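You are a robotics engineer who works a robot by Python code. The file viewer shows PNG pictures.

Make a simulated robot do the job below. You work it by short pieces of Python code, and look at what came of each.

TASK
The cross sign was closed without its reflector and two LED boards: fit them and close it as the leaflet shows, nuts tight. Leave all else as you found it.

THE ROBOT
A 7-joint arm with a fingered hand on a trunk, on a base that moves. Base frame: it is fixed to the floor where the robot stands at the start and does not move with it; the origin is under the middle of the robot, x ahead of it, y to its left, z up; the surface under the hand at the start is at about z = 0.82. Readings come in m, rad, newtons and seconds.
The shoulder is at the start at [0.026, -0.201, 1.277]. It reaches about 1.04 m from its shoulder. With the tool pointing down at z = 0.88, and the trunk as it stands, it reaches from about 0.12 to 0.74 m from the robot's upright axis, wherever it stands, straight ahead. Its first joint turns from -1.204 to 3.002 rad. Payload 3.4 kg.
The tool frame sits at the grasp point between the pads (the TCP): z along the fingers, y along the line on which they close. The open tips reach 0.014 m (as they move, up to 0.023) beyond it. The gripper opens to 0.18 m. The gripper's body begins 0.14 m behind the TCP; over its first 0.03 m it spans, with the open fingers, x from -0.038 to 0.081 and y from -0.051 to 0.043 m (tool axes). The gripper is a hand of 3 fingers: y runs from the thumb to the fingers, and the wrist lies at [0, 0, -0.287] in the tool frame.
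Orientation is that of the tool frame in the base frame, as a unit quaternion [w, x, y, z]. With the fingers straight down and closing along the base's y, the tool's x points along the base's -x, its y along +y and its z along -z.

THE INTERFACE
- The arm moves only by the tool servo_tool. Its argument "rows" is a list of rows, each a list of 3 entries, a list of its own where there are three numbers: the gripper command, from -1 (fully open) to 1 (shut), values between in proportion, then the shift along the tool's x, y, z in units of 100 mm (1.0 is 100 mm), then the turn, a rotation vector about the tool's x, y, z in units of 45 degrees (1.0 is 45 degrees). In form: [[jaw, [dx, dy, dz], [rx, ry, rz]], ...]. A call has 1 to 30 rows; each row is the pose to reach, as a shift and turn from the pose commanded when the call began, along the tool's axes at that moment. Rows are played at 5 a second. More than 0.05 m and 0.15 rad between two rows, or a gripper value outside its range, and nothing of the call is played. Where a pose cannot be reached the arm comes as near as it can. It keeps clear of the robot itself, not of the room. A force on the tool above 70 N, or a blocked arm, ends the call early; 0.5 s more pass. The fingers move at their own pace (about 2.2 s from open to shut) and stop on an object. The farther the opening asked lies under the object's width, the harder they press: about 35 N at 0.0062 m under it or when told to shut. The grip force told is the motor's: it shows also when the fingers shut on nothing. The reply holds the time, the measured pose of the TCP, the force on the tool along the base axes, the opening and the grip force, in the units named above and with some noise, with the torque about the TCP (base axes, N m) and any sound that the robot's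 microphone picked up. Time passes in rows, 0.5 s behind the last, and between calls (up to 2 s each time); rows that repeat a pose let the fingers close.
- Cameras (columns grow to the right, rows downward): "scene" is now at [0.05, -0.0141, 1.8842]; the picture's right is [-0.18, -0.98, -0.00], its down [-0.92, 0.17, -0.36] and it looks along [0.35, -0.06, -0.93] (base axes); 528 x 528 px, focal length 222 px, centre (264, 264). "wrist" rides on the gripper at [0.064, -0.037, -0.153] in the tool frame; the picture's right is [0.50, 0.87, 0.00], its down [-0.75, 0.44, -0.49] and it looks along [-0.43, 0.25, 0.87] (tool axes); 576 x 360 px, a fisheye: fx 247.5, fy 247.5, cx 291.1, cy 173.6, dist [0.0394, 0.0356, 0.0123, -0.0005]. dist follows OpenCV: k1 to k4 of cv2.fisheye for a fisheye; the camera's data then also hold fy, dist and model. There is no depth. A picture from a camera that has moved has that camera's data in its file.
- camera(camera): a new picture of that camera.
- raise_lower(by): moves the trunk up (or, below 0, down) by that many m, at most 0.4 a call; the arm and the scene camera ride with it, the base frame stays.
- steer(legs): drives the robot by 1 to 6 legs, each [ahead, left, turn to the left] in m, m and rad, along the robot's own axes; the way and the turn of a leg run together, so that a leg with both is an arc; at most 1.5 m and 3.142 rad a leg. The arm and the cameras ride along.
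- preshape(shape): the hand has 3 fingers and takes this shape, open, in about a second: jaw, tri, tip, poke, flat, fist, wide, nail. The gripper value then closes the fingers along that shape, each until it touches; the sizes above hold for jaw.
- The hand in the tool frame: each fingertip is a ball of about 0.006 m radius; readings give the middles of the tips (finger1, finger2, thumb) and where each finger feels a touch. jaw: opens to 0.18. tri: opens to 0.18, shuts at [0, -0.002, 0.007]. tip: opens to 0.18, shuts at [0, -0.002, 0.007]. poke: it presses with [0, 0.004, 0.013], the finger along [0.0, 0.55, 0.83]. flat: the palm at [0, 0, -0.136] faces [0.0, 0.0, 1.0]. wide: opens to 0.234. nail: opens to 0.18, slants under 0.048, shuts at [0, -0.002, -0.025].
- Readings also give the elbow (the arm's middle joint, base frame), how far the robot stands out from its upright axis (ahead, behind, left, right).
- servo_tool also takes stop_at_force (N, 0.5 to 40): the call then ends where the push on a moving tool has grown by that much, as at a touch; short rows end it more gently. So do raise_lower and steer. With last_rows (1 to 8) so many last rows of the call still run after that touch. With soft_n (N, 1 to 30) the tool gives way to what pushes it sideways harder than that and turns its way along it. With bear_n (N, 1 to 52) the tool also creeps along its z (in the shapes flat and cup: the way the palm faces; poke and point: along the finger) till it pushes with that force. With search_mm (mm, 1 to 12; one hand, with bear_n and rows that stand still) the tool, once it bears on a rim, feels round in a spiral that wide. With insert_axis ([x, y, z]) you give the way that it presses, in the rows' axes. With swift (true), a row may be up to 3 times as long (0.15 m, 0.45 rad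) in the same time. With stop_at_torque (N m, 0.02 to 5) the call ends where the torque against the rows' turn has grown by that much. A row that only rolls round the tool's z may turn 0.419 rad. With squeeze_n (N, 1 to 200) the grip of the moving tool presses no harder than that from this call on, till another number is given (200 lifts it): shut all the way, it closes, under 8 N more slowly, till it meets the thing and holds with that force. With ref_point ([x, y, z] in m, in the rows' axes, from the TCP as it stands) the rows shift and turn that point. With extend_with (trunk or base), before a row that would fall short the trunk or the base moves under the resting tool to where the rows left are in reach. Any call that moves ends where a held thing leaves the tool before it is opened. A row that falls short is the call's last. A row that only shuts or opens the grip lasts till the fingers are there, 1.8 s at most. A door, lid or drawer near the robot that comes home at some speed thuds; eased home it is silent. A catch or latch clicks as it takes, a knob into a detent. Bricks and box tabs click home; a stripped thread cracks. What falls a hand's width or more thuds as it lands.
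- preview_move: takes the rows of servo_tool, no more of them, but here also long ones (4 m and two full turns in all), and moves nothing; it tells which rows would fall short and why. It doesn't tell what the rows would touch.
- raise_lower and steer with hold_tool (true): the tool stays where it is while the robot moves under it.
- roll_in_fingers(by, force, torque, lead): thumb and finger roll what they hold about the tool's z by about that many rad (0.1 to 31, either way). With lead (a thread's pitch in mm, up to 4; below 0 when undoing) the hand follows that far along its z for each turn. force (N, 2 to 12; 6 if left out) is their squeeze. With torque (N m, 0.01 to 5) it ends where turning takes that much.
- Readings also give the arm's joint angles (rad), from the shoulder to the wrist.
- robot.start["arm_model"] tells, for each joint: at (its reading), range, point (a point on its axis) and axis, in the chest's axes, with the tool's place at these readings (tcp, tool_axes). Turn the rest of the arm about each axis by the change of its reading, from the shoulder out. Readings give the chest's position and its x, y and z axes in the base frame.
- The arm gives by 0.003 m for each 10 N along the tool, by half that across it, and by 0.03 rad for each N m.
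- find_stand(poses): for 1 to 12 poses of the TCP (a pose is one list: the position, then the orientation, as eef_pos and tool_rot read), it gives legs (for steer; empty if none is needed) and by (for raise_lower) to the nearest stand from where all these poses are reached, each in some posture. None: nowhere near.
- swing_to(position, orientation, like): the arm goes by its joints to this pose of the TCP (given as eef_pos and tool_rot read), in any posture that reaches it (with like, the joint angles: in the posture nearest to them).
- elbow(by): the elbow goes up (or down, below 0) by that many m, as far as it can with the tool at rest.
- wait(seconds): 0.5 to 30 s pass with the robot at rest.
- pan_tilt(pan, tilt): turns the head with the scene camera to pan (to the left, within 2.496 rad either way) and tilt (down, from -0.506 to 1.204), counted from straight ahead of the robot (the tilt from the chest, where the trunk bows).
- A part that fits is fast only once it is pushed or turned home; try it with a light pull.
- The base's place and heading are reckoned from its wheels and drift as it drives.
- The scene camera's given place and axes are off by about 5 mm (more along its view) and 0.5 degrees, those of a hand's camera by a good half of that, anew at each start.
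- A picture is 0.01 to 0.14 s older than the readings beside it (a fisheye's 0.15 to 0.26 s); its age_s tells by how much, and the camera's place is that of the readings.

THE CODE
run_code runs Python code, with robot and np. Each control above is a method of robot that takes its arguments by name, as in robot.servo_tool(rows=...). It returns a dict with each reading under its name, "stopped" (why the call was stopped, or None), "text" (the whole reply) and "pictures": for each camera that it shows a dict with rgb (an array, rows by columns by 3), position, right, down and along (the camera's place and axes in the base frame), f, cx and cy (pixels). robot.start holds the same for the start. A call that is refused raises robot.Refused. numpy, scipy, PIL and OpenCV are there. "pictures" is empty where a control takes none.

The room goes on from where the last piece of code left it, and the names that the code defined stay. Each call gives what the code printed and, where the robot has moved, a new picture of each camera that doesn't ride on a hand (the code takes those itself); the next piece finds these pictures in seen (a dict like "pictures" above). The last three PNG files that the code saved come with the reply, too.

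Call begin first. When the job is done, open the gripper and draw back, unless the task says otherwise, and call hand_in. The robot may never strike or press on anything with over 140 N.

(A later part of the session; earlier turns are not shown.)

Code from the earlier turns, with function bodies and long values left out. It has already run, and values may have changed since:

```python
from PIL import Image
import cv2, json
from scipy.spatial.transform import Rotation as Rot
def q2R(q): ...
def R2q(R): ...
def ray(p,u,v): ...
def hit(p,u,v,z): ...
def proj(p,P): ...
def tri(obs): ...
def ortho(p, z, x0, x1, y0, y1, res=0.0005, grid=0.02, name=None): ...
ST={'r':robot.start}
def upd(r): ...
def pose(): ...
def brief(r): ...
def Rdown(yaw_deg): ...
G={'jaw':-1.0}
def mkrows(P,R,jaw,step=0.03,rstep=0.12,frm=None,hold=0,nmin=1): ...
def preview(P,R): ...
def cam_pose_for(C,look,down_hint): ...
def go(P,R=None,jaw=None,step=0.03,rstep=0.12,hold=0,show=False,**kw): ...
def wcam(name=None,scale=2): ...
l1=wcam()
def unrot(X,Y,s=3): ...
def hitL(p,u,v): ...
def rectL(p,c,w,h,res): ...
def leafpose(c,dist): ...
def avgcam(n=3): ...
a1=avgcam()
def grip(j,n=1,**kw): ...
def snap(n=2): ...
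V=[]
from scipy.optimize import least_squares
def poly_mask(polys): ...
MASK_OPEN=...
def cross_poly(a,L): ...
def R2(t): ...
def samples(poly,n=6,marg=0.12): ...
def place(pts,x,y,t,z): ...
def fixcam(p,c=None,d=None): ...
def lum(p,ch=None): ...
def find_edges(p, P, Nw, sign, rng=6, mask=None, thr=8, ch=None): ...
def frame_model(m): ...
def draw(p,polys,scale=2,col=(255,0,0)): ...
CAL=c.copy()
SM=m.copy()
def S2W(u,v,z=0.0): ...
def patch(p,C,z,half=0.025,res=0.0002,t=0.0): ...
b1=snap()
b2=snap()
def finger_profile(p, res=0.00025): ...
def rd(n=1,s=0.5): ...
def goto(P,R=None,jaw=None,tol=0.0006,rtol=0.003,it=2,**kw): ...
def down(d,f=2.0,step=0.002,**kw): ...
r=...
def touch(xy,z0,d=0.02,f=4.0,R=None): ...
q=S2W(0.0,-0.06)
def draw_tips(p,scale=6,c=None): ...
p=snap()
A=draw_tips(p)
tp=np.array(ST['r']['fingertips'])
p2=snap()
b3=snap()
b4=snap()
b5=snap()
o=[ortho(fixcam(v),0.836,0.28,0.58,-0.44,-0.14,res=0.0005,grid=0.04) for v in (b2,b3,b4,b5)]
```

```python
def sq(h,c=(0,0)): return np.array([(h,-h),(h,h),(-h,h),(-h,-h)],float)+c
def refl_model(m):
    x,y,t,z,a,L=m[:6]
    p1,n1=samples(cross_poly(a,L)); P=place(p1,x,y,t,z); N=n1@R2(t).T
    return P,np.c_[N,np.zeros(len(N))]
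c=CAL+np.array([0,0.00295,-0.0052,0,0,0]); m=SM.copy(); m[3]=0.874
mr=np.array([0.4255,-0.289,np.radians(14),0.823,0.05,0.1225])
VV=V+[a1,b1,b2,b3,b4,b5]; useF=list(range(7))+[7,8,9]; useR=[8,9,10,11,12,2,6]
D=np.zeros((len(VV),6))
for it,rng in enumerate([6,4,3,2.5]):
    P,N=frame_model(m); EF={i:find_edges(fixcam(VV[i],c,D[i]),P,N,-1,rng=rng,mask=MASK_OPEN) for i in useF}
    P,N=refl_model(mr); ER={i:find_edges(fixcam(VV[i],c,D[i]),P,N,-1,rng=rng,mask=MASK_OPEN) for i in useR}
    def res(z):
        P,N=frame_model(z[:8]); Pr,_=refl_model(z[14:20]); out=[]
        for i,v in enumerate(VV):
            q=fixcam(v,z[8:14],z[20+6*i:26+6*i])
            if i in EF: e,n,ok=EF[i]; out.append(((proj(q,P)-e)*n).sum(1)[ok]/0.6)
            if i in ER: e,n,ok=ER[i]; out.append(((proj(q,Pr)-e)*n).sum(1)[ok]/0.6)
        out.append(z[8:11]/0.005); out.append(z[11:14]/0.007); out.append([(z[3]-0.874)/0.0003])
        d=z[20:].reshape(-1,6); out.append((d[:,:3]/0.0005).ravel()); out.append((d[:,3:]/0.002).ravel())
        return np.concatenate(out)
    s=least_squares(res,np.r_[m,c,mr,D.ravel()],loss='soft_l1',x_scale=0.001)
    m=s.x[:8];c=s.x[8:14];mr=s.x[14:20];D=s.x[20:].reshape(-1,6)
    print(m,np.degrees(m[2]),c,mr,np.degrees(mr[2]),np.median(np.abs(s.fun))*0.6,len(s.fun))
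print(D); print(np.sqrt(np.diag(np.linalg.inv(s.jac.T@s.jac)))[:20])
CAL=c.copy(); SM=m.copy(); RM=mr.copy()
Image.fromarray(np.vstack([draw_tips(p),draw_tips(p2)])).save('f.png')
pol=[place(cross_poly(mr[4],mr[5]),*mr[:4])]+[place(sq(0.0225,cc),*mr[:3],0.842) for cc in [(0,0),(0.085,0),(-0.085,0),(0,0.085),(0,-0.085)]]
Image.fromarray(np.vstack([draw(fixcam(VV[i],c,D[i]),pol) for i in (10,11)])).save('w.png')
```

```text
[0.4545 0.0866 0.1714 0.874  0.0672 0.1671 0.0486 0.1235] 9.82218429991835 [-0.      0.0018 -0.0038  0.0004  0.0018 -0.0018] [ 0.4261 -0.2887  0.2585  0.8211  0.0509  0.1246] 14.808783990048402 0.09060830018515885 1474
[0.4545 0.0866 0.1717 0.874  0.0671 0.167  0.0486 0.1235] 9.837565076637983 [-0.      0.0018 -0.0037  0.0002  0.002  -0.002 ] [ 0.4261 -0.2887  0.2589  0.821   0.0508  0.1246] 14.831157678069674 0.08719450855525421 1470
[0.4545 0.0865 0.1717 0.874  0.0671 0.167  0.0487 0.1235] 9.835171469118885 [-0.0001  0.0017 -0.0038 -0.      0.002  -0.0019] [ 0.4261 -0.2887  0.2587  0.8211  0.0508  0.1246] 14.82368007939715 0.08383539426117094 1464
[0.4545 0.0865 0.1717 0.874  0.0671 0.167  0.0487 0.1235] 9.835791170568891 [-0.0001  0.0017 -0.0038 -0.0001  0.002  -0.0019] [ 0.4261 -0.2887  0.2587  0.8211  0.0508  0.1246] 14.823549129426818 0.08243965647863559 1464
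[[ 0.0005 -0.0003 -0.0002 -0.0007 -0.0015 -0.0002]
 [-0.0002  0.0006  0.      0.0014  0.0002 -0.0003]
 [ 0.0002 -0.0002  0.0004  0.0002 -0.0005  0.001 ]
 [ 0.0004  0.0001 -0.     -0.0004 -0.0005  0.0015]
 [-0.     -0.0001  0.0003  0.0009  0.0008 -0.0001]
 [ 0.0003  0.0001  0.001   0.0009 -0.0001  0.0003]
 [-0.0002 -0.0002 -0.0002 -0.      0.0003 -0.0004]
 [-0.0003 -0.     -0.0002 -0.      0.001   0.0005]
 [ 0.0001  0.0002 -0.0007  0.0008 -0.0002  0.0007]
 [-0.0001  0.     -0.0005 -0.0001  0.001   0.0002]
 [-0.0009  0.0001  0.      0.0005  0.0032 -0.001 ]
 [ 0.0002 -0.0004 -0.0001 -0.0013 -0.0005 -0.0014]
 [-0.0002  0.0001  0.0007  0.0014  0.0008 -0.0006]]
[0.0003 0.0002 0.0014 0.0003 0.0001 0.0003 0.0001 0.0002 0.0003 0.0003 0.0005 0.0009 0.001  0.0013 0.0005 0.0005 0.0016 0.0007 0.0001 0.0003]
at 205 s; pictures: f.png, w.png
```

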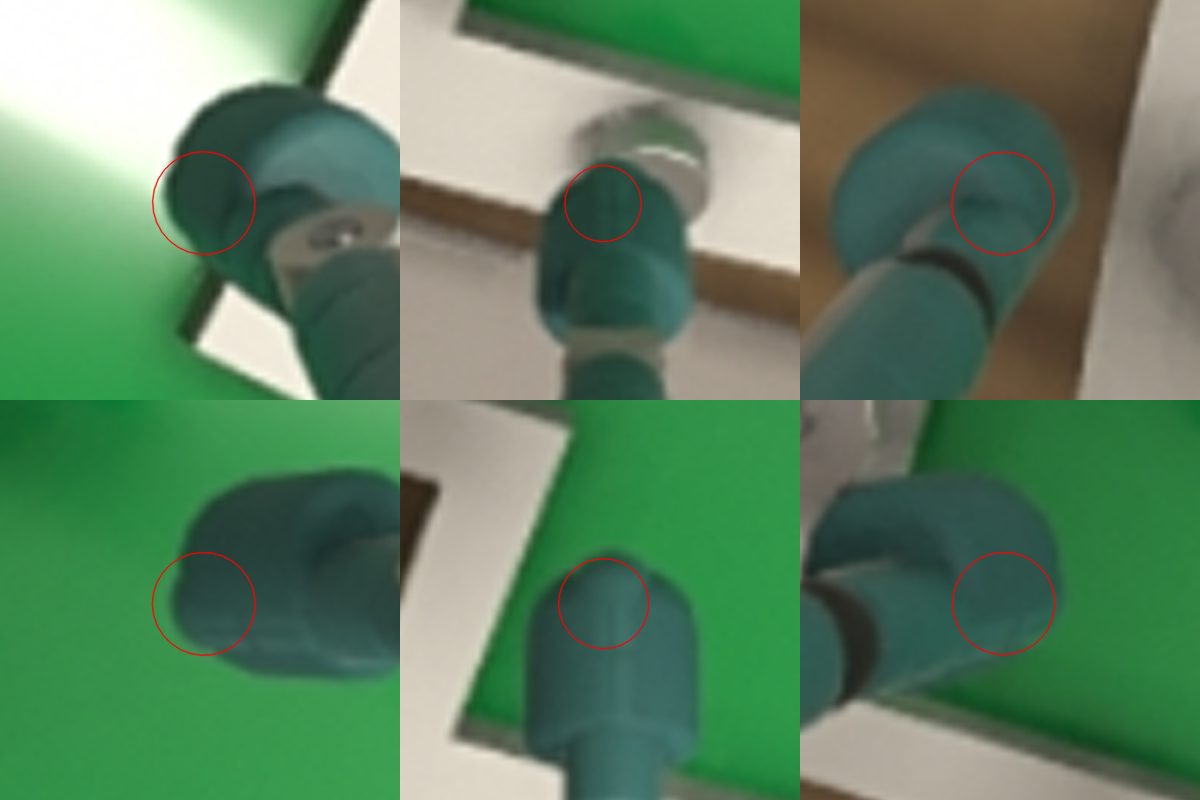

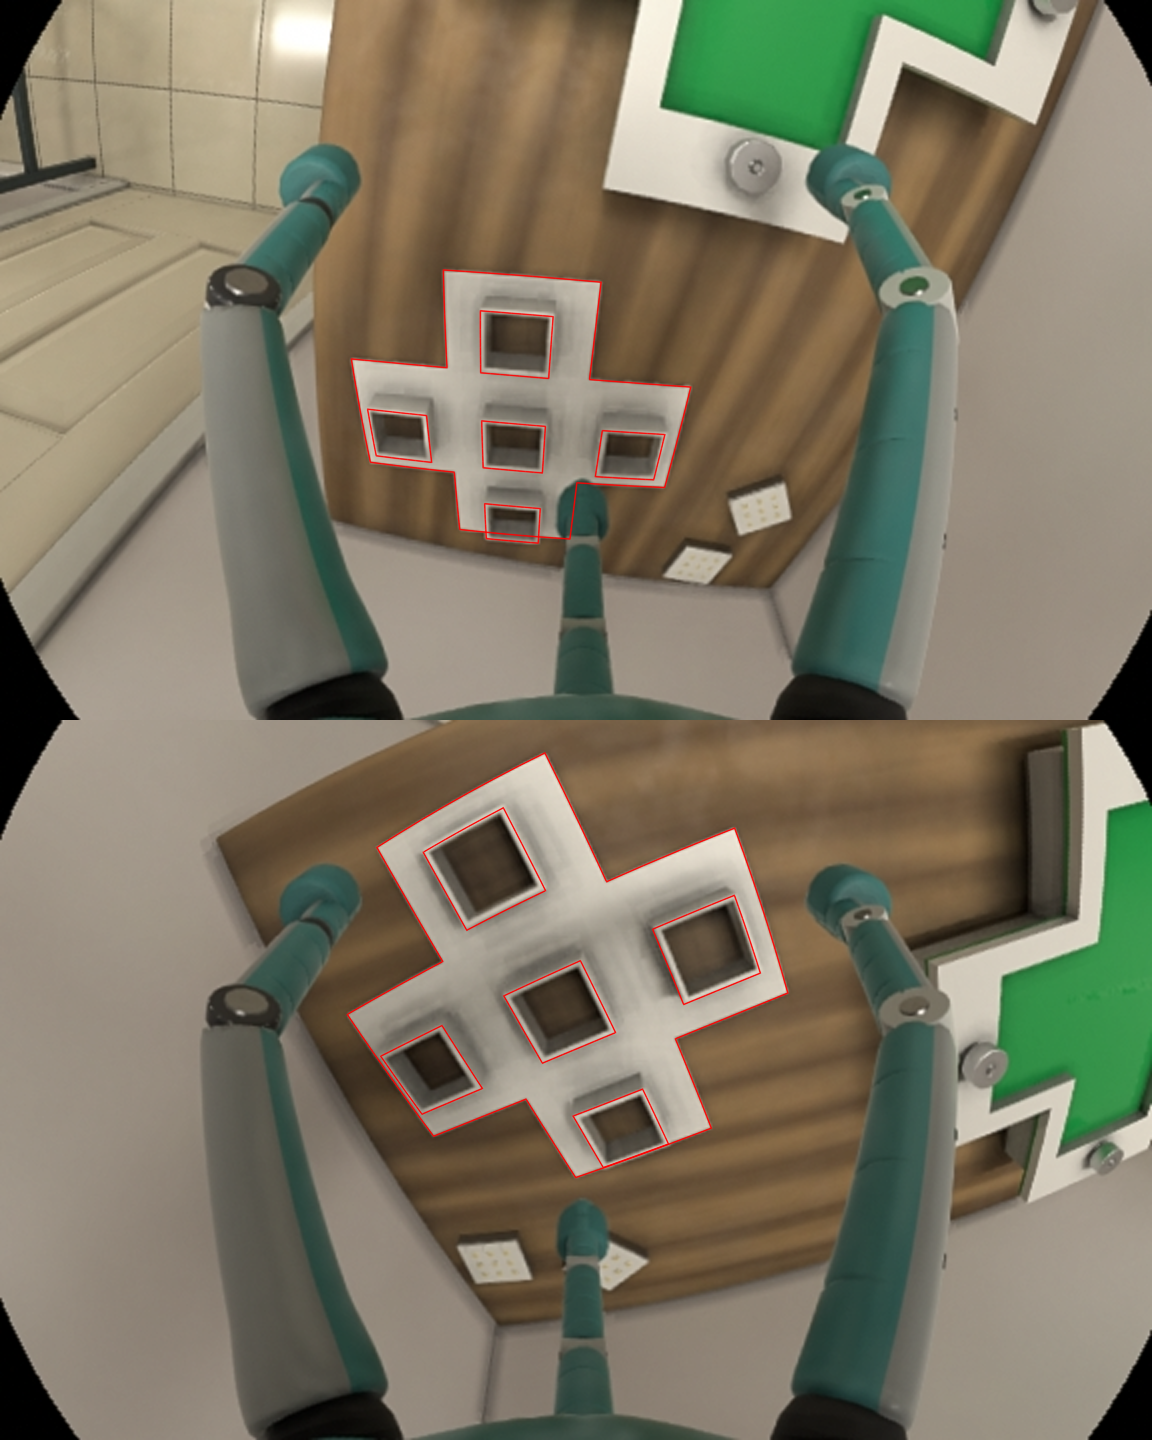

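```python
o=[ortho(fixcam(v),0.842,0.16,0.46,0.32,0.72,res=0.0007,grid=0.04) for v in (a1,V[5],V[0],l1)]
Image.fromarray(np.vstack([np.hstack(o[:2]),np.hstack(o[2:])])).save('o1.png')
o=[ortho(fixcam(v),0.831,0.56,0.76,-0.46,-0.22,res=0.0004,grid=0.04) for v in (b2,b3,b4,b5)]
Image.fromarray(np.vstack([np.hstack(o[:2]),np.hstack(o[2:])])).save('o2.png')
```

```text
at 205 s; pictures: o1.png, o2.png
```

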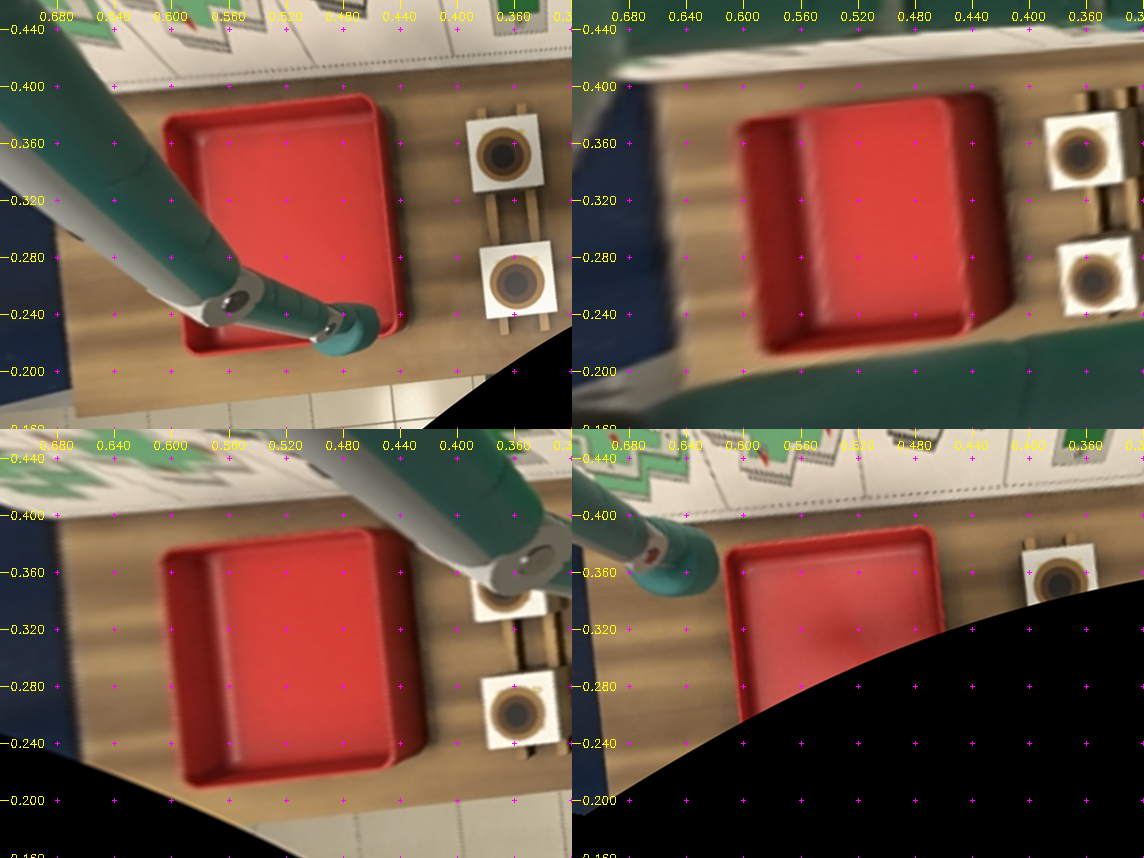

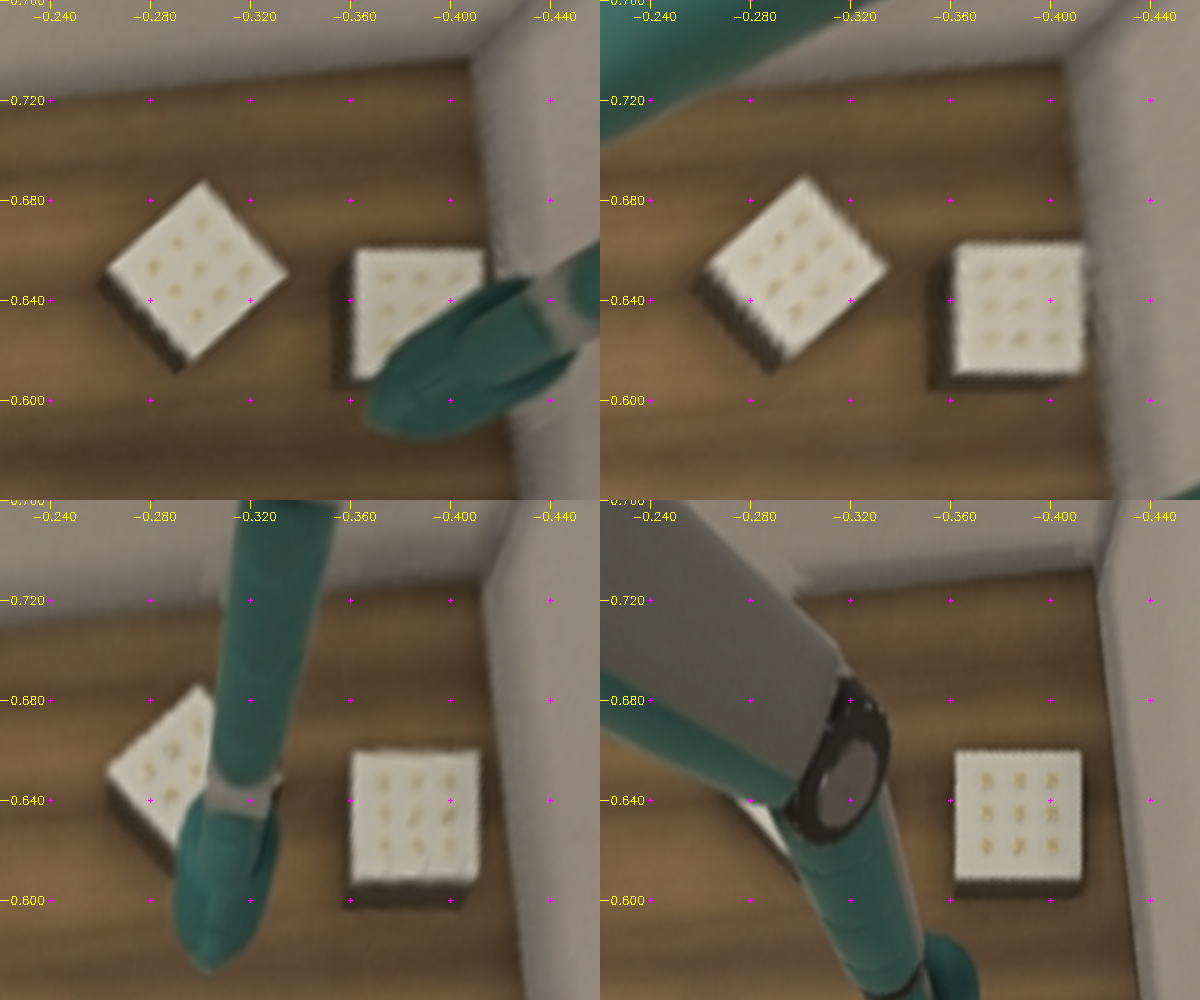

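```python
def jw(r,shape='jaw'):
    w=2*(r-0.006); return float(np.clip(1-2*w/(0.234 if shape=='wide' else 0.18),-1,1))
def crop(p,C,half=70,scale=6,name='c.png',polys=[]):
    q=fixcam(p); im=draw(q,polys,scale); u,v=(proj(q,C)*scale).astype(int); h=half*scale
    im=im[max(v-h,0):v+h,max(u-h,0):u+h]
    if name: Image.fromarray(im).save(name)
    return im
yaw=np.degrees(RM[2]); R=Rdown(yaw)
c=np.array([RM[0],RM[1],0])+R@np.array([0,-0.003,0])
go([c[0],c[1],0.90],R,jaw=jw(0.0375)); goto([c[0],c[1],0.862],R)
print(brief(ST['r']),ST['r']['fingertips'])
r=down(0.019,3.0,0.002); print(brief(r))
p=snap(); print(brief(ST['r']))
Image.fromarray(p['rgb']).resize((1728,1080),Image.LANCZOS).save('w.png')
```

```text
clock 211.8 | eef_pos [0.4268, -0.29015, 0.8623] | tool_rot [0.0, -0.12797127367322858, 0.9917773709675222, -0.0009997755755720987] | force [0.5, -0.15, 0.2] | ft_torque [0.0, 0.01, -0.005] | width 0.0633 | gripper_force 0.1 | stopped None [[0.0333, 0.0197, 0.0076], [-0.0325, 0.0194, 0.0068], [0.0004, -0.0376, 0.0067]]
clock 214.3 | eef_pos [0.4273, -0.2901, 0.8427] | tool_rot [0.0, -0.128, 0.992, 0.0] | force [-0.6, -0.5, 0.9] | ft_torque [0.01, -0.03, 0.01] | width 0.0633 | gripper_force 0.1 | stopped None
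clock 214.8 | eef_pos [0.4271, -0.2901, 0.8427] | tool_rot [0.0, -0.128, 0.992, -0.001] | force [0.4, 0.5, -0.4] | ft_torque [-0.02, -0.03, -0.02] | width 0.0633 | gripper_force 0.0 | stopped None
at 215 s; pictures: scene, w.png
```

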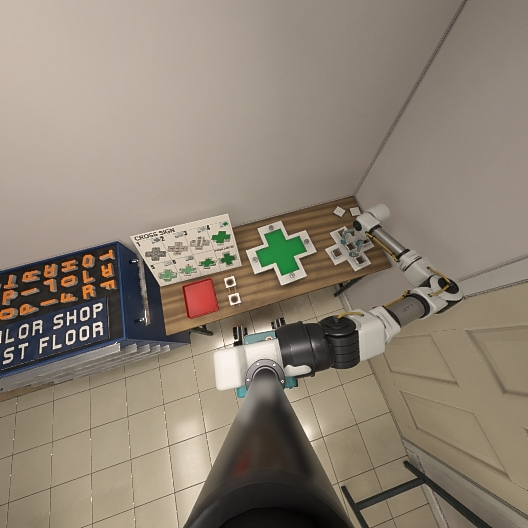

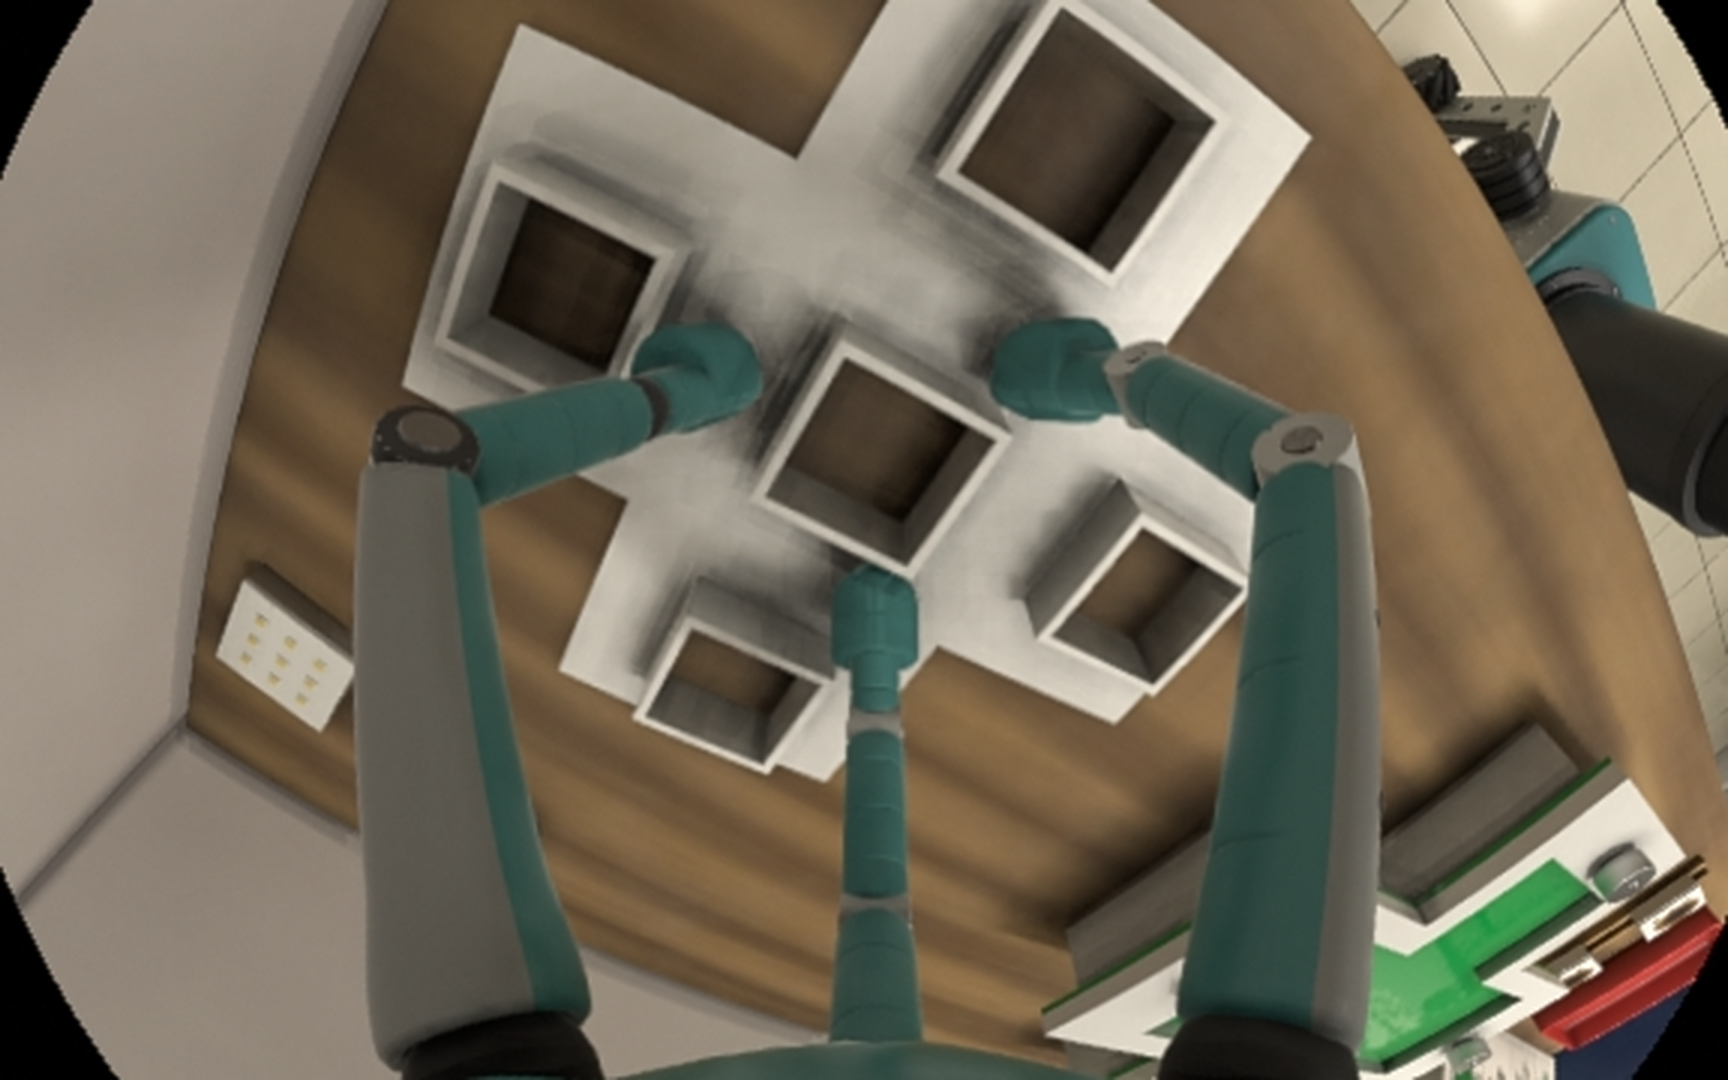

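```python
p0,R=pose()
r=go(p0+R@np.array([0,-0.002,0])+[0,0,-0.003],R,stop_at_force=3,step=0.002); print(brief(r))
r=grip(1.0,6,squeeze_n=12); print(r['text'])
p=snap(); Image.fromarray(p['rgb']).resize((1152,720),Image.LANCZOS).save('w.png')
```

```text
clock 215.7 | eef_pos [0.4291, -0.2927, 0.8388] | tool_rot [0.0, -0.128, 0.992, -0.001] | force [0.0, -0.1, -0.3] | ft_torque [-0.01, 0.02, 0.02] | width 0.0633 | gripper_force 0.1 | stopped None
clock: 218.1
eef_pos: [0.4291, -0.2927, 0.8383]
tool_rot: [0.0, -0.128, 0.992, 0.0]
force: [-0.7, 0.1, 0.2]
mean force: [-0.03, -0.14, 0.09]
ft_torque: [0.06, 0.03, 0.01]
width: 0.0433
gripper_force: 11.5
shape: jaw
fingertips: [[0.0259, 0.0156, 0.0071], [-0.0261, 0.0148, 0.0063], [-0.0002, -0.0211, 0.0064]]
touch: [[0.0231, 0.0138, 0.0069], [-0.0226, 0.0146, 0.0064], [0.0003, -0.0169, 0.0056]]
joint angles: [0.614, 1.354, -0.881, 1.717, 1.344, -1.335, -1.51]
elbow: [0.072, -0.3015, 1.2199]
joints allow a turn about the tool's z of: [4.538, -1.396]
trunk travel left (down, up): [-0.406, 0.136]
robot x, y, heading: [-0.0307, 0.2715, -0.003]
stands out: [0.521, 0.273, 0.26, 0.65]
chest position: [-0.0242, 0.2639, 1.2973]
chest axes: [[0.9999, -0.0039, -0.0158], [0.004, 1.0, 0.0065], [0.0158, -0.0065, 0.9999]]
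head pan, tilt: [-0.183, 1.201]
at 219 s; pictures: scene, w.png
```

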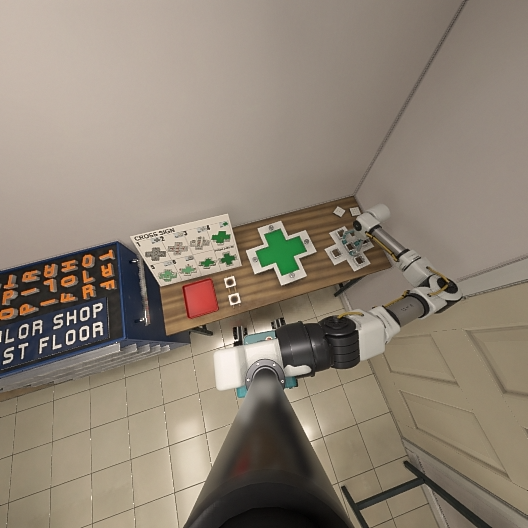

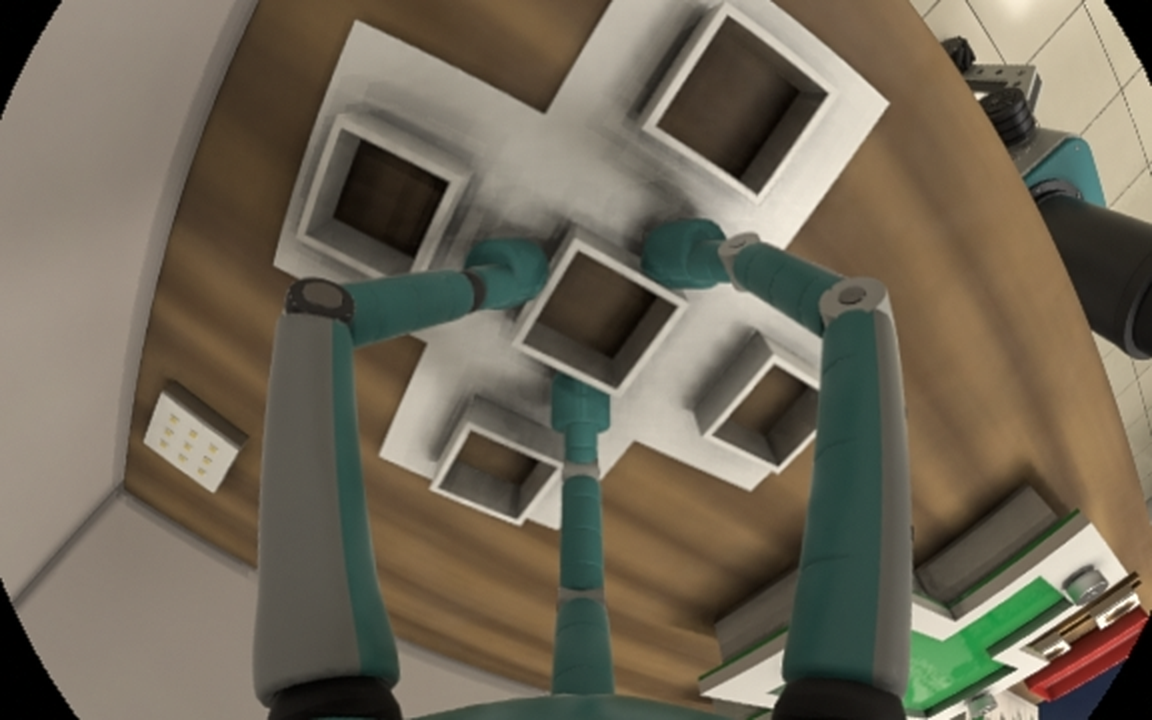

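```python
def fit_pose(views,model,T0,sign=-1,masks=None,rngs=(6,4,2.5),free=6,thr=8,ch=None,prior=None,verbose=True):
    # T0=(pos,R) of the object; model=(pts3,normals3) in the object's frame
    pts,nr=model; t,Ro=np.array(T0[0],float),np.array(T0[1])
    qs=[fixcam(v) for v in views]
    for rng in rngs:
        P=pts@Ro.T+t; N=nr@Ro.T
        E=[find_edges(q,P,N,sign,rng=rng,mask=(masks if not isinstance(masks,list) else masks[i]),thr=thr,ch=ch) for i,q in enumerate(qs)]
        def un(z):
            if free==6: return t+z[:3],Rot.from_rotvec(z[3:]).as_matrix()@Ro
            if free==4: return t+z[:3],Rot.from_rotvec([0,0,z[3]]).as_matrix()@Ro
            return t+[z[0],z[1],0],Rot.from_rotvec([0,0,z[2]]).as_matrix()@Ro
        def res(z):
            tt,RR=un(z); P=pts@RR.T+tt
            return np.concatenate([((proj(q,P)-e)*n).sum(1)[ok]/0.3 for q,(e,n,ok) in zip(qs,E)]+[z/0.05])
        s=least_squares(res,np.zeros(free),loss='cauchy',x_scale=0.001)
        t,Ro=un(s.x)
    if verbose: print('fit',t,Rot.from_matrix(Ro).as_euler('xyz',degrees=True).round(2),'n',len(s.fun)-free,'med px %.2f'%(np.median(np.abs(s.fun))*0.3),'inl',int((np.abs(s.fun)<2).sum())-free)
    return t,Ro
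def mk(polys,n=6,marg=0.12):
    P=[];N=[]
    for poly,s,z in polys:
        p,nn=samples(poly,n,marg); P.append(np.c_[p,np.full(len(p),z)]); N.append(np.c_[nn*s,np.zeros(len(p))])
    return np.vstack(P),np.vstack(N)
def Rz(deg): return Rot.from_euler('z',deg,degrees=True).as_matrix()
def tmask(p):
    g=p['rgb'].astype(int); m=((g[...,1]-g[...,0]>12)&(g[...,2]-g[...,0]>8)&(g[...,1]-g[...,2]<28)).astype(np.uint8)
    m=cv2.morphologyEx(m,cv2.MORPH_OPEN,np.ones((3,3),np.uint8))
    m=cv2.dilate(m,np.ones((9,9),np.uint8))>0
    return m
def polyT(poly,T,z=0): return np.c_[poly,np.full(len(poly),z)]@T[1].T+T[0]
M_REFL=mk([(cross_poly(RM[4],RM[5]),1,0)])
Tr=fit_pose([p],M_REFL,([RM[0],RM[1],RM[3]],Rz(np.degrees(RM[2]))),masks=tmask(p))
f0=rd(2); print(brief(f0)); p0,R=pose(); Tin=(R.T@(Tr[0]-p0),R.T@Tr[1]); print(Tin[0])
r=go(p0+[0,0,0.015],R,step=0.004); p=snap(); print(brief(rd(2)))
Tr=fit_pose([p],M_REFL,(p['tcp']+p['R']@Tin[0],p['R']@Tin[1]),masks=tmask(p)); print(p['R'].T@(Tr[0]-p['tcp']))
Image.fromarray(draw(fixcam(p),[polyT(cross_poly(RM[4],RM[5]),Tr)])).save('w.png')
```

```text
fit [ 0.427  -0.2852  0.8221] [-0.11 -0.01 14.57] n 43 med px 0.03 inl 43
clock 219.7 | eef_pos [0.42915, -0.2927, 0.8383] | tool_rot [0.0, -0.1279713376301968, 0.9917778666340251, 0.0] | force [-0.2, -0.35, -0.1] | ft_torque [0.05, 0.015, 0.015] | width 0.0433 | gripper_force 12.5 | stopped None
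[0.0002 0.0078 0.0162]
clock 222.4 | eef_pos [0.42875, -0.2915, 0.8555] | tool_rot [0.0, -0.12797127367322858, 0.9917773709675222, -0.0009997755755720987] | force [-0.45, -0.1, -1.15] | ft_torque [0.005, -0.03, -0.015] | width 0.0434 | gripper_force 11.7 | stopped None
fit [ 0.4281 -0.285   0.8377] [-1.14 -0.08 14.45] n 43 med px 0.03 inl 43
[-0.0009  0.0065  0.0179]
at 222 s; pictures: scene, w.png
```

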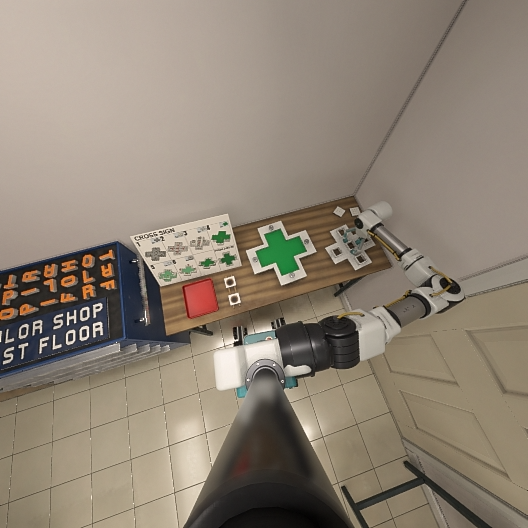

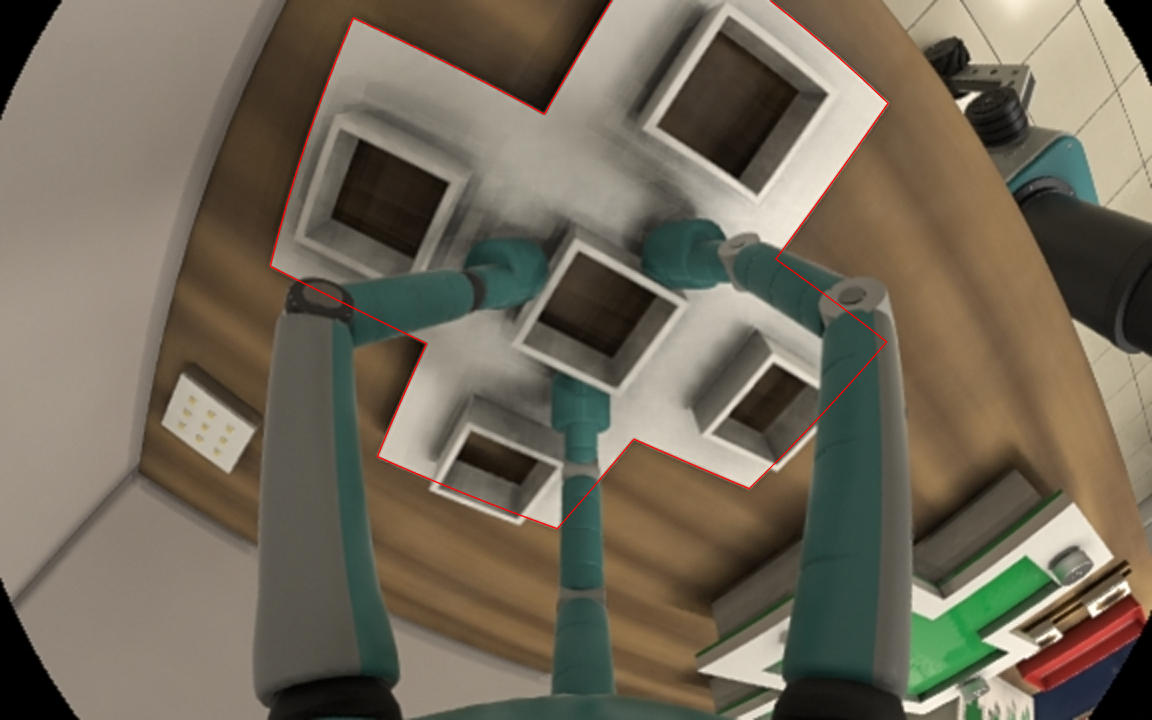

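```python
def inhand(p,T): return (p['R'].T@(T[0]-p['tcp']),p['R'].T@T[1])
def held(p,Tin): return (p['tcp']+p['R']@Tin[0],p['R']@Tin[1])
Tin=inhand(p,Tr)
R=Rdown(14.8)
go([0.428,-0.28,0.96],R,step=0.015)
go([0.41,0.08,0.965],Rdown(10),step=0.025,show=True)
go([0.325,0.29,0.965],Rdown(6.3),step=0.025,show=True)
print(preview([0.285,0.528,0.87],Rdown(6.3)))
go([0.28,0.528,0.93],Rdown(6.3),step=0.025,show=True)
p=snap(); Tr=fit_pose([p],M_REFL,held(p,Tin),masks=tmask(p)); Tin=inhand(p,Tr); print(Tin[0],ST['r']['fingertips'])
Image.fromarray(draw(fixcam(p),[polyT(cross_poly(RM[4],RM[5]),Tr),place(sq(0.078),0.303,0.525,0.105,0.842)])).save('w.png')
```

```text
clock 228.2 | eef_pos [0.4102, 0.0826, 0.968] | tool_rot [0.001, -0.087, 0.996, 0.003] | force [-0.9, 0.7, -1.9] | ft_torque [0.01, 0.0, 0.01] | width 0.0423 | gripper_force 12.3 | stopped None
clock 230.6 | eef_pos [0.325, 0.2899, 0.9619] | tool_rot [-0.002, -0.055, 0.998, 0.0] | force [-0.2, -0.3, -0.8] | ft_torque [-0.03, -0.03, 0.05] | width 0.0423 | gripper_force 12.0 | stopped None
every row is in reach
fingertips at the last pose, as now bent (base frame): [[0.255, 0.538, 0.862], [0.308, 0.543, 0.863], [0.286, 0.505, 0.863]]
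clock 233.9 | eef_pos [0.2785, 0.5274, 0.9288] | tool_rot [0.001, -0.055, 0.998, -0.001] | force [0.9, 0.5, -1.3] | ft_torque [-0.02, 0.03, 0.03] | width 0.042 | gripper_force 12.3 | stopped None
fit [0.2776 0.5365 0.9113] [ 0.28 -0.54  5.77] n 42 med px 0.07 inl 41
[-0.0001  0.0093  0.0175] [[0.0256, 0.0149, 0.007], [-0.0265, 0.0134, 0.0058], [0.0, -0.0199, 0.0054]]
at 234 s; pictures: scene, w.png
```

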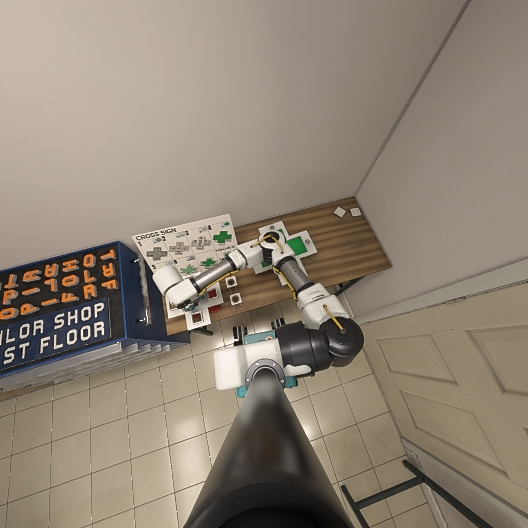

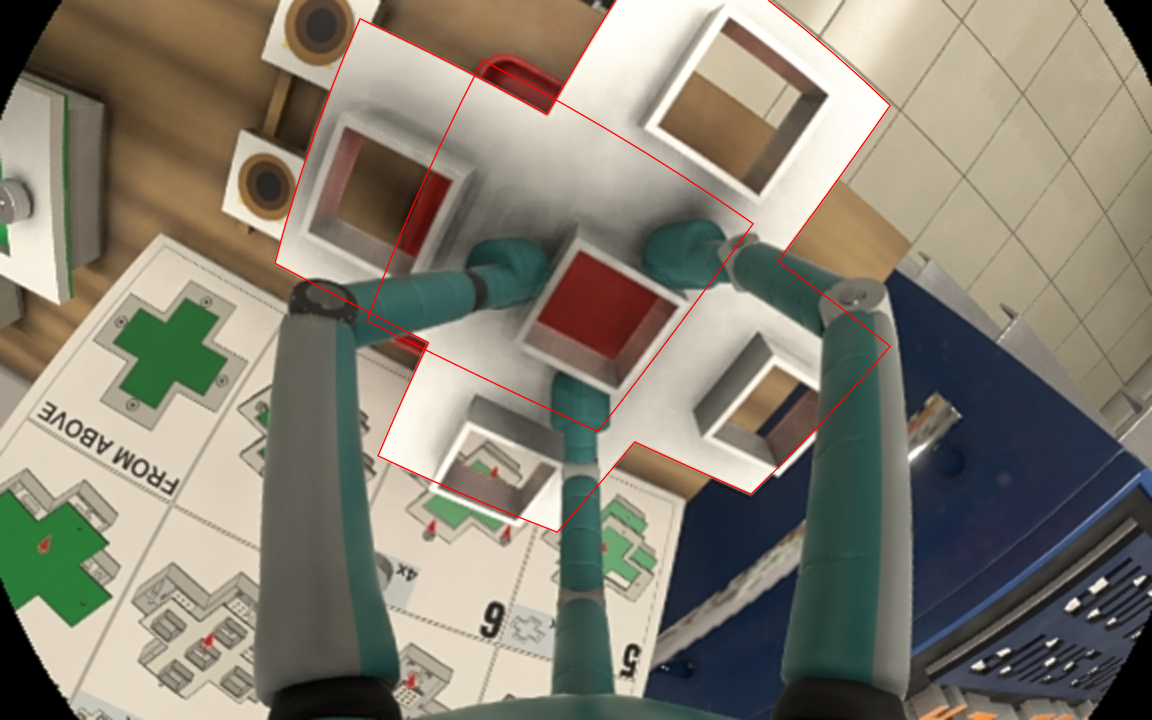

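```python
go([0.284,0.526,0.875],Rdown(6.3),step=0.012,stop_at_force=4,show=True)
r=down(0.022,2.5,0.001); print(brief(r))
p=snap(); Tr=fit_pose([p],M_REFL,held(p,Tin),masks=tmask(p)); print(brief(ST['r']))
if r['stopped']:
    grip(jw(0.038),3); p0,R=pose(); r=go(p0+[0,0,0.03],R,step=0.005); go(p0+[0,0,0.08],R,step=0.02)
    p=snap(); TR_PARK=fit_pose([p],M_REFL,Tr,masks=tmask(p))
    Image.fromarray(draw(fixcam(p),[polyT(cross_poly(RM[4],RM[5]),TR_PARK)])).save('w.png')
```

```text
clock 237.2 | eef_pos [0.2851, 0.5245, 0.875] | tool_rot [0.001, -0.058, 0.998, -0.002] | force [-0.9, 0.3, -1.4] | ft_torque [0.0, -0.04, 0.0] | width 0.0416 | gripper_force 12.0 | stopped None
clock 240.6 | eef_pos [0.2848, 0.5236, 0.863] | tool_rot [0.0, -0.058, 0.998, -0.002] | force [0.0, -0.3, 0.3] | ft_torque [-0.01, 0.06, -0.04] | width 0.0423 | gripper_force 11.6 | stopped stopped in row 15: the force on the tool changed by as much as was asked; the commanded pose now lies on the row's line, as far along as the tool got
fit [0.2827 0.5322 0.8456] [-0.05  0.04  6.44] n 42 med px 0.03 inl 42
clock 241.2 | eef_pos [0.2849, 0.5236, 0.863] | tool_rot [0.0, -0.058, 0.998, -0.002] | force [0.1, 0.2, -0.4] | ft_torque [-0.04, 0.04, -0.03] | width 0.0423 | gripper_force 12.2 | stopped None
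fit [0.2836 0.5327 0.8468] [-0.02 -0.09  6.37] n 53 med px 0.04 inl 53
at 246 s; pictures: scene, w.png
```

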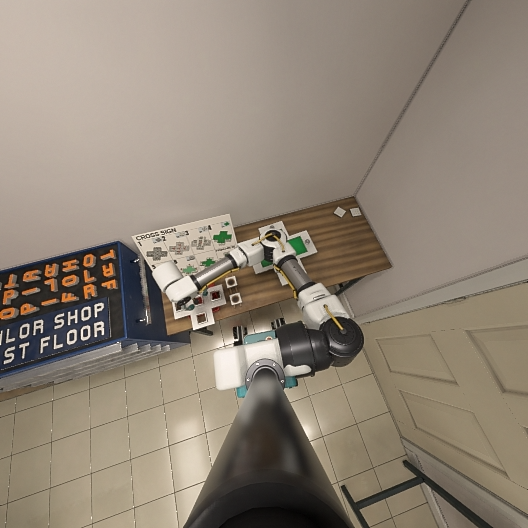

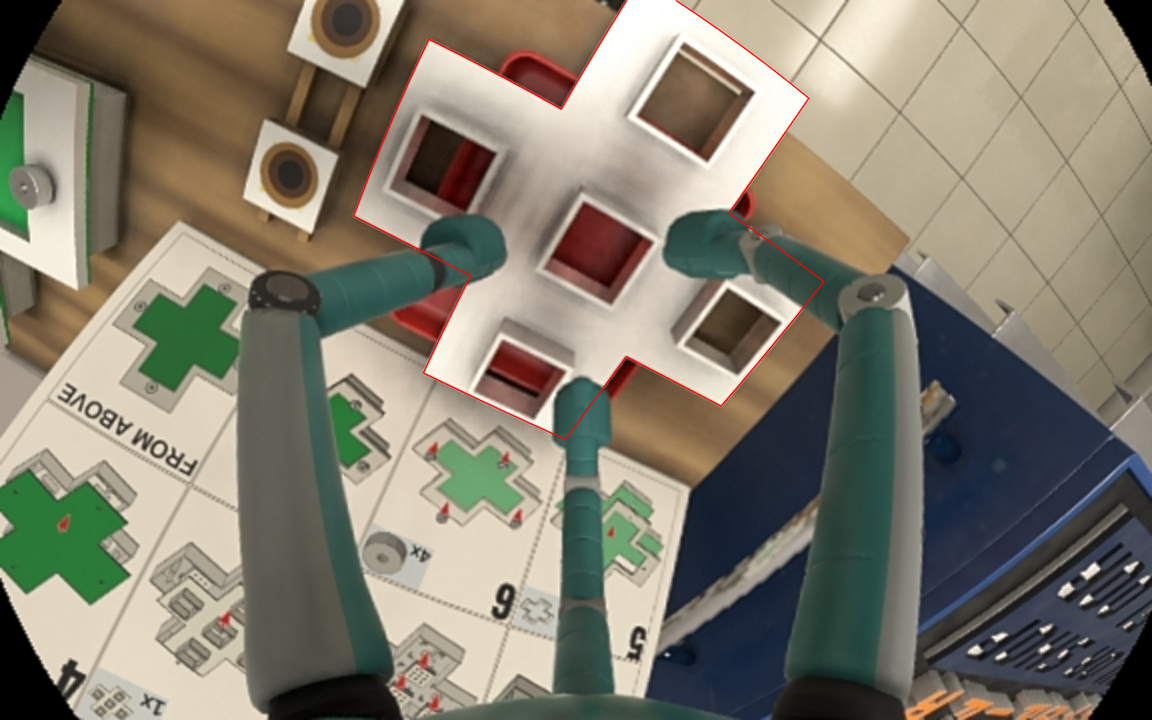

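```python
print(ST['r']['width'],ST['r']['fingertips'],G)
go([0.325,0.29,0.97],Rdown(6)); go([0.43,0.08,0.97],Rdown(0)); r=go([0.50,-0.20,0.95],Rdown(-20),show=True); print(r['elbow'],r['joint angles'])
for yaw in (-49,41): print(preview([0.6515,-0.2985,0.835],Rdown(yaw)))
def tilt(R,lean_dir_deg,ang):
    # lean the wrist toward the given compass direction
    a=np.radians(lean_dir_deg); ax=np.array([-np.sin(a),np.cos(a),0])
    return Rot.from_rotvec(ax*np.radians(ang)).as_matrix()@R
Rt=tilt(Rdown(0),120,30); print(-Rt[:,2]); print(preview([0.634,-0.385,0.845],Rt))
```

```text
0.064 [[0.0337, 0.0186, 0.0069], [-0.0336, 0.019, 0.0069], [0.0002, -0.038, 0.0075]] {'jaw': 0.28888888888888886}
clock 254.0 | eef_pos [0.4999, -0.1987, 0.951] | tool_rot [0.0, 0.174, 0.985, 0.003] | force [0.8, -0.4, 0.0] | ft_torque [0.03, 0.02, 0.04] | width 0.064 | gripper_force 0.1 | stopped None
[0.1392, -0.2823, 1.2678] [1.335, 1.251, -1.414, 1.78, 1.475, -1.506, -0.698]
would fall short: row 8 (row 8: the arm is stretched; short by 0.021 m and 0.052 rad; the last pose is in reach with the trunk moved by -0.1 m; with extend_with the robot looks for a place from which the rows are in reach)
fingertips at the last pose, as now bent (base frame): [[0.643, -0.263, 0.827], [0.687, -0.315, 0.827], [0.622, -0.326, 0.827]]
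would fall short: row 8 (row 8: the arm is stretched; short by 0.021 m and 0.087 rad; the last pose is in reach with the trunk moved by -0.1 m; with extend_with the robot looks for a place from which the rows are in reach)
fingertips at the last pose, as now bent (base frame): [[0.613, -0.309, 0.827], [0.664, -0.265, 0.827], [0.676, -0.33, 0.827]]
[-0.25   0.433  0.866]
every row is in reach
fingertips at the last pose, as now bent (base frame): [[0.603, -0.376, 0.822], [0.669, -0.372, 0.839], [0.633, -0.425, 0.855]]
at 254 s; pictures: scene
```

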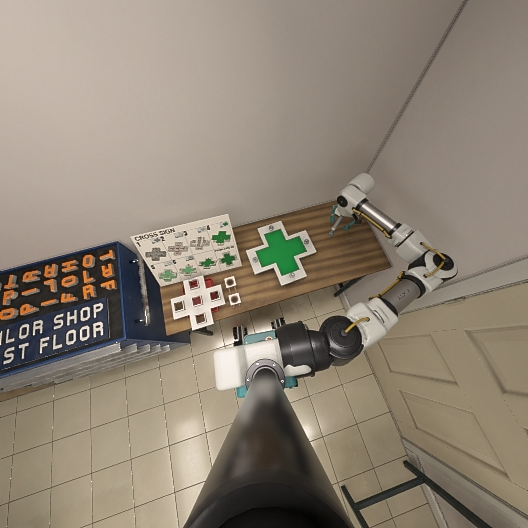

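```python
r=upd(robot.raise_lower(by=-0.12,hold_tool=True)); print(r['text'])
r=go([0.56,-0.22,0.93],Rdown(10),show=True); print(r['elbow'],r['stands out'])
c1=snap()
r=go([0.60,-0.26,0.90],Rdown(41),show=True,stop_at_force=5); print(r['elbow'],r['stands out'])
c2=snap()
M_B=mk([(sq(0.025),1,0)],n=8)
for nm,T in (('B1',([0.6515,-0.2985,0.831],Rz(41))),('B2',([0.6345,-0.3875,0.831],Rz(0)))):
    globals()[nm]=fit_pose([b3,b4,b5,c1,c2],M_B,T,masks=[tmask(v) for v in (b3,b4,b5,c1,c2)],free=4,rngs=(4,3,2))
Image.fromarray(np.vstack([draw(fixcam(v),[polyT(sq(0.025),B1),polyT(sq(0.025),B2)]) for v in (c1,c2)])).save('w.png')
```

```text
clock: 256.3
eef_pos: [0.5001, -0.1991, 0.951]
tool_rot: [0.001, 0.174, 0.985, 0.002]
force: [-0.1, 0.9, -0.8]
ft_torque: [0.01, 0.01, 0.0]
width: 0.064
gripper_force: 0.1
shape: jaw
fingertips: [[0.0337, 0.0186, 0.0069], [-0.0336, 0.019, 0.0069], [0.0002, -0.038, 0.0075]]
joint angles: [1.557, 1.299, -1.292, 1.854, 1.592, -1.751, -0.67]
elbow: [0.1475, -0.2918, 1.1766]
trunk travel left (down, up): [-0.287, 0.256]
robot x, y, heading: [-0.0307, 0.2715, -0.003]
stands out: [0.611, 0.273, 0.26, 0.645]
chest position: [-0.0008, 0.2647, 1.1814]
chest axes: [[0.9963, -0.0034, -0.0859], [0.0039, 1.0, 0.0061], [0.0859, -0.0064, 0.9963]]
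head pan, tilt: [-0.183, 1.201]
clock 257.9 | eef_pos [0.5589, -0.22, 0.9289] | tool_rot [0.0, -0.087, 0.996, 0.0] | force [-0.1, 0.2, -0.1] | ft_torque [0.01, -0.03, -0.01] | width 0.064 | gripper_force 0.0 | stopped None
[0.1956, -0.2678, 1.1674] [0.657, 0.273, 0.26, 0.62]
clock 261.5 | eef_pos [0.6009, -0.2601, 0.9011] | tool_rot [-0.003, -0.347, 0.938, 0.002] | force [-0.1, -0.6, -0.1] | ft_torque [0.01, -0.01, 0.0] | width 0.064 | gripper_force 0.0 | stopped None
[0.2288, -0.2487, 1.1594] [0.693, 0.273, 0.26, 0.626]
fit [ 0.6516 -0.2983  0.8312] [ 0.    0.   42.03] n 86 med px 0.24 inl 57
fit [ 0.6348 -0.3866  0.831 ] [0.   0.   0.05] n 146 med px 0.27 inl 103
at 262 s; pictures: scene, w.png
```

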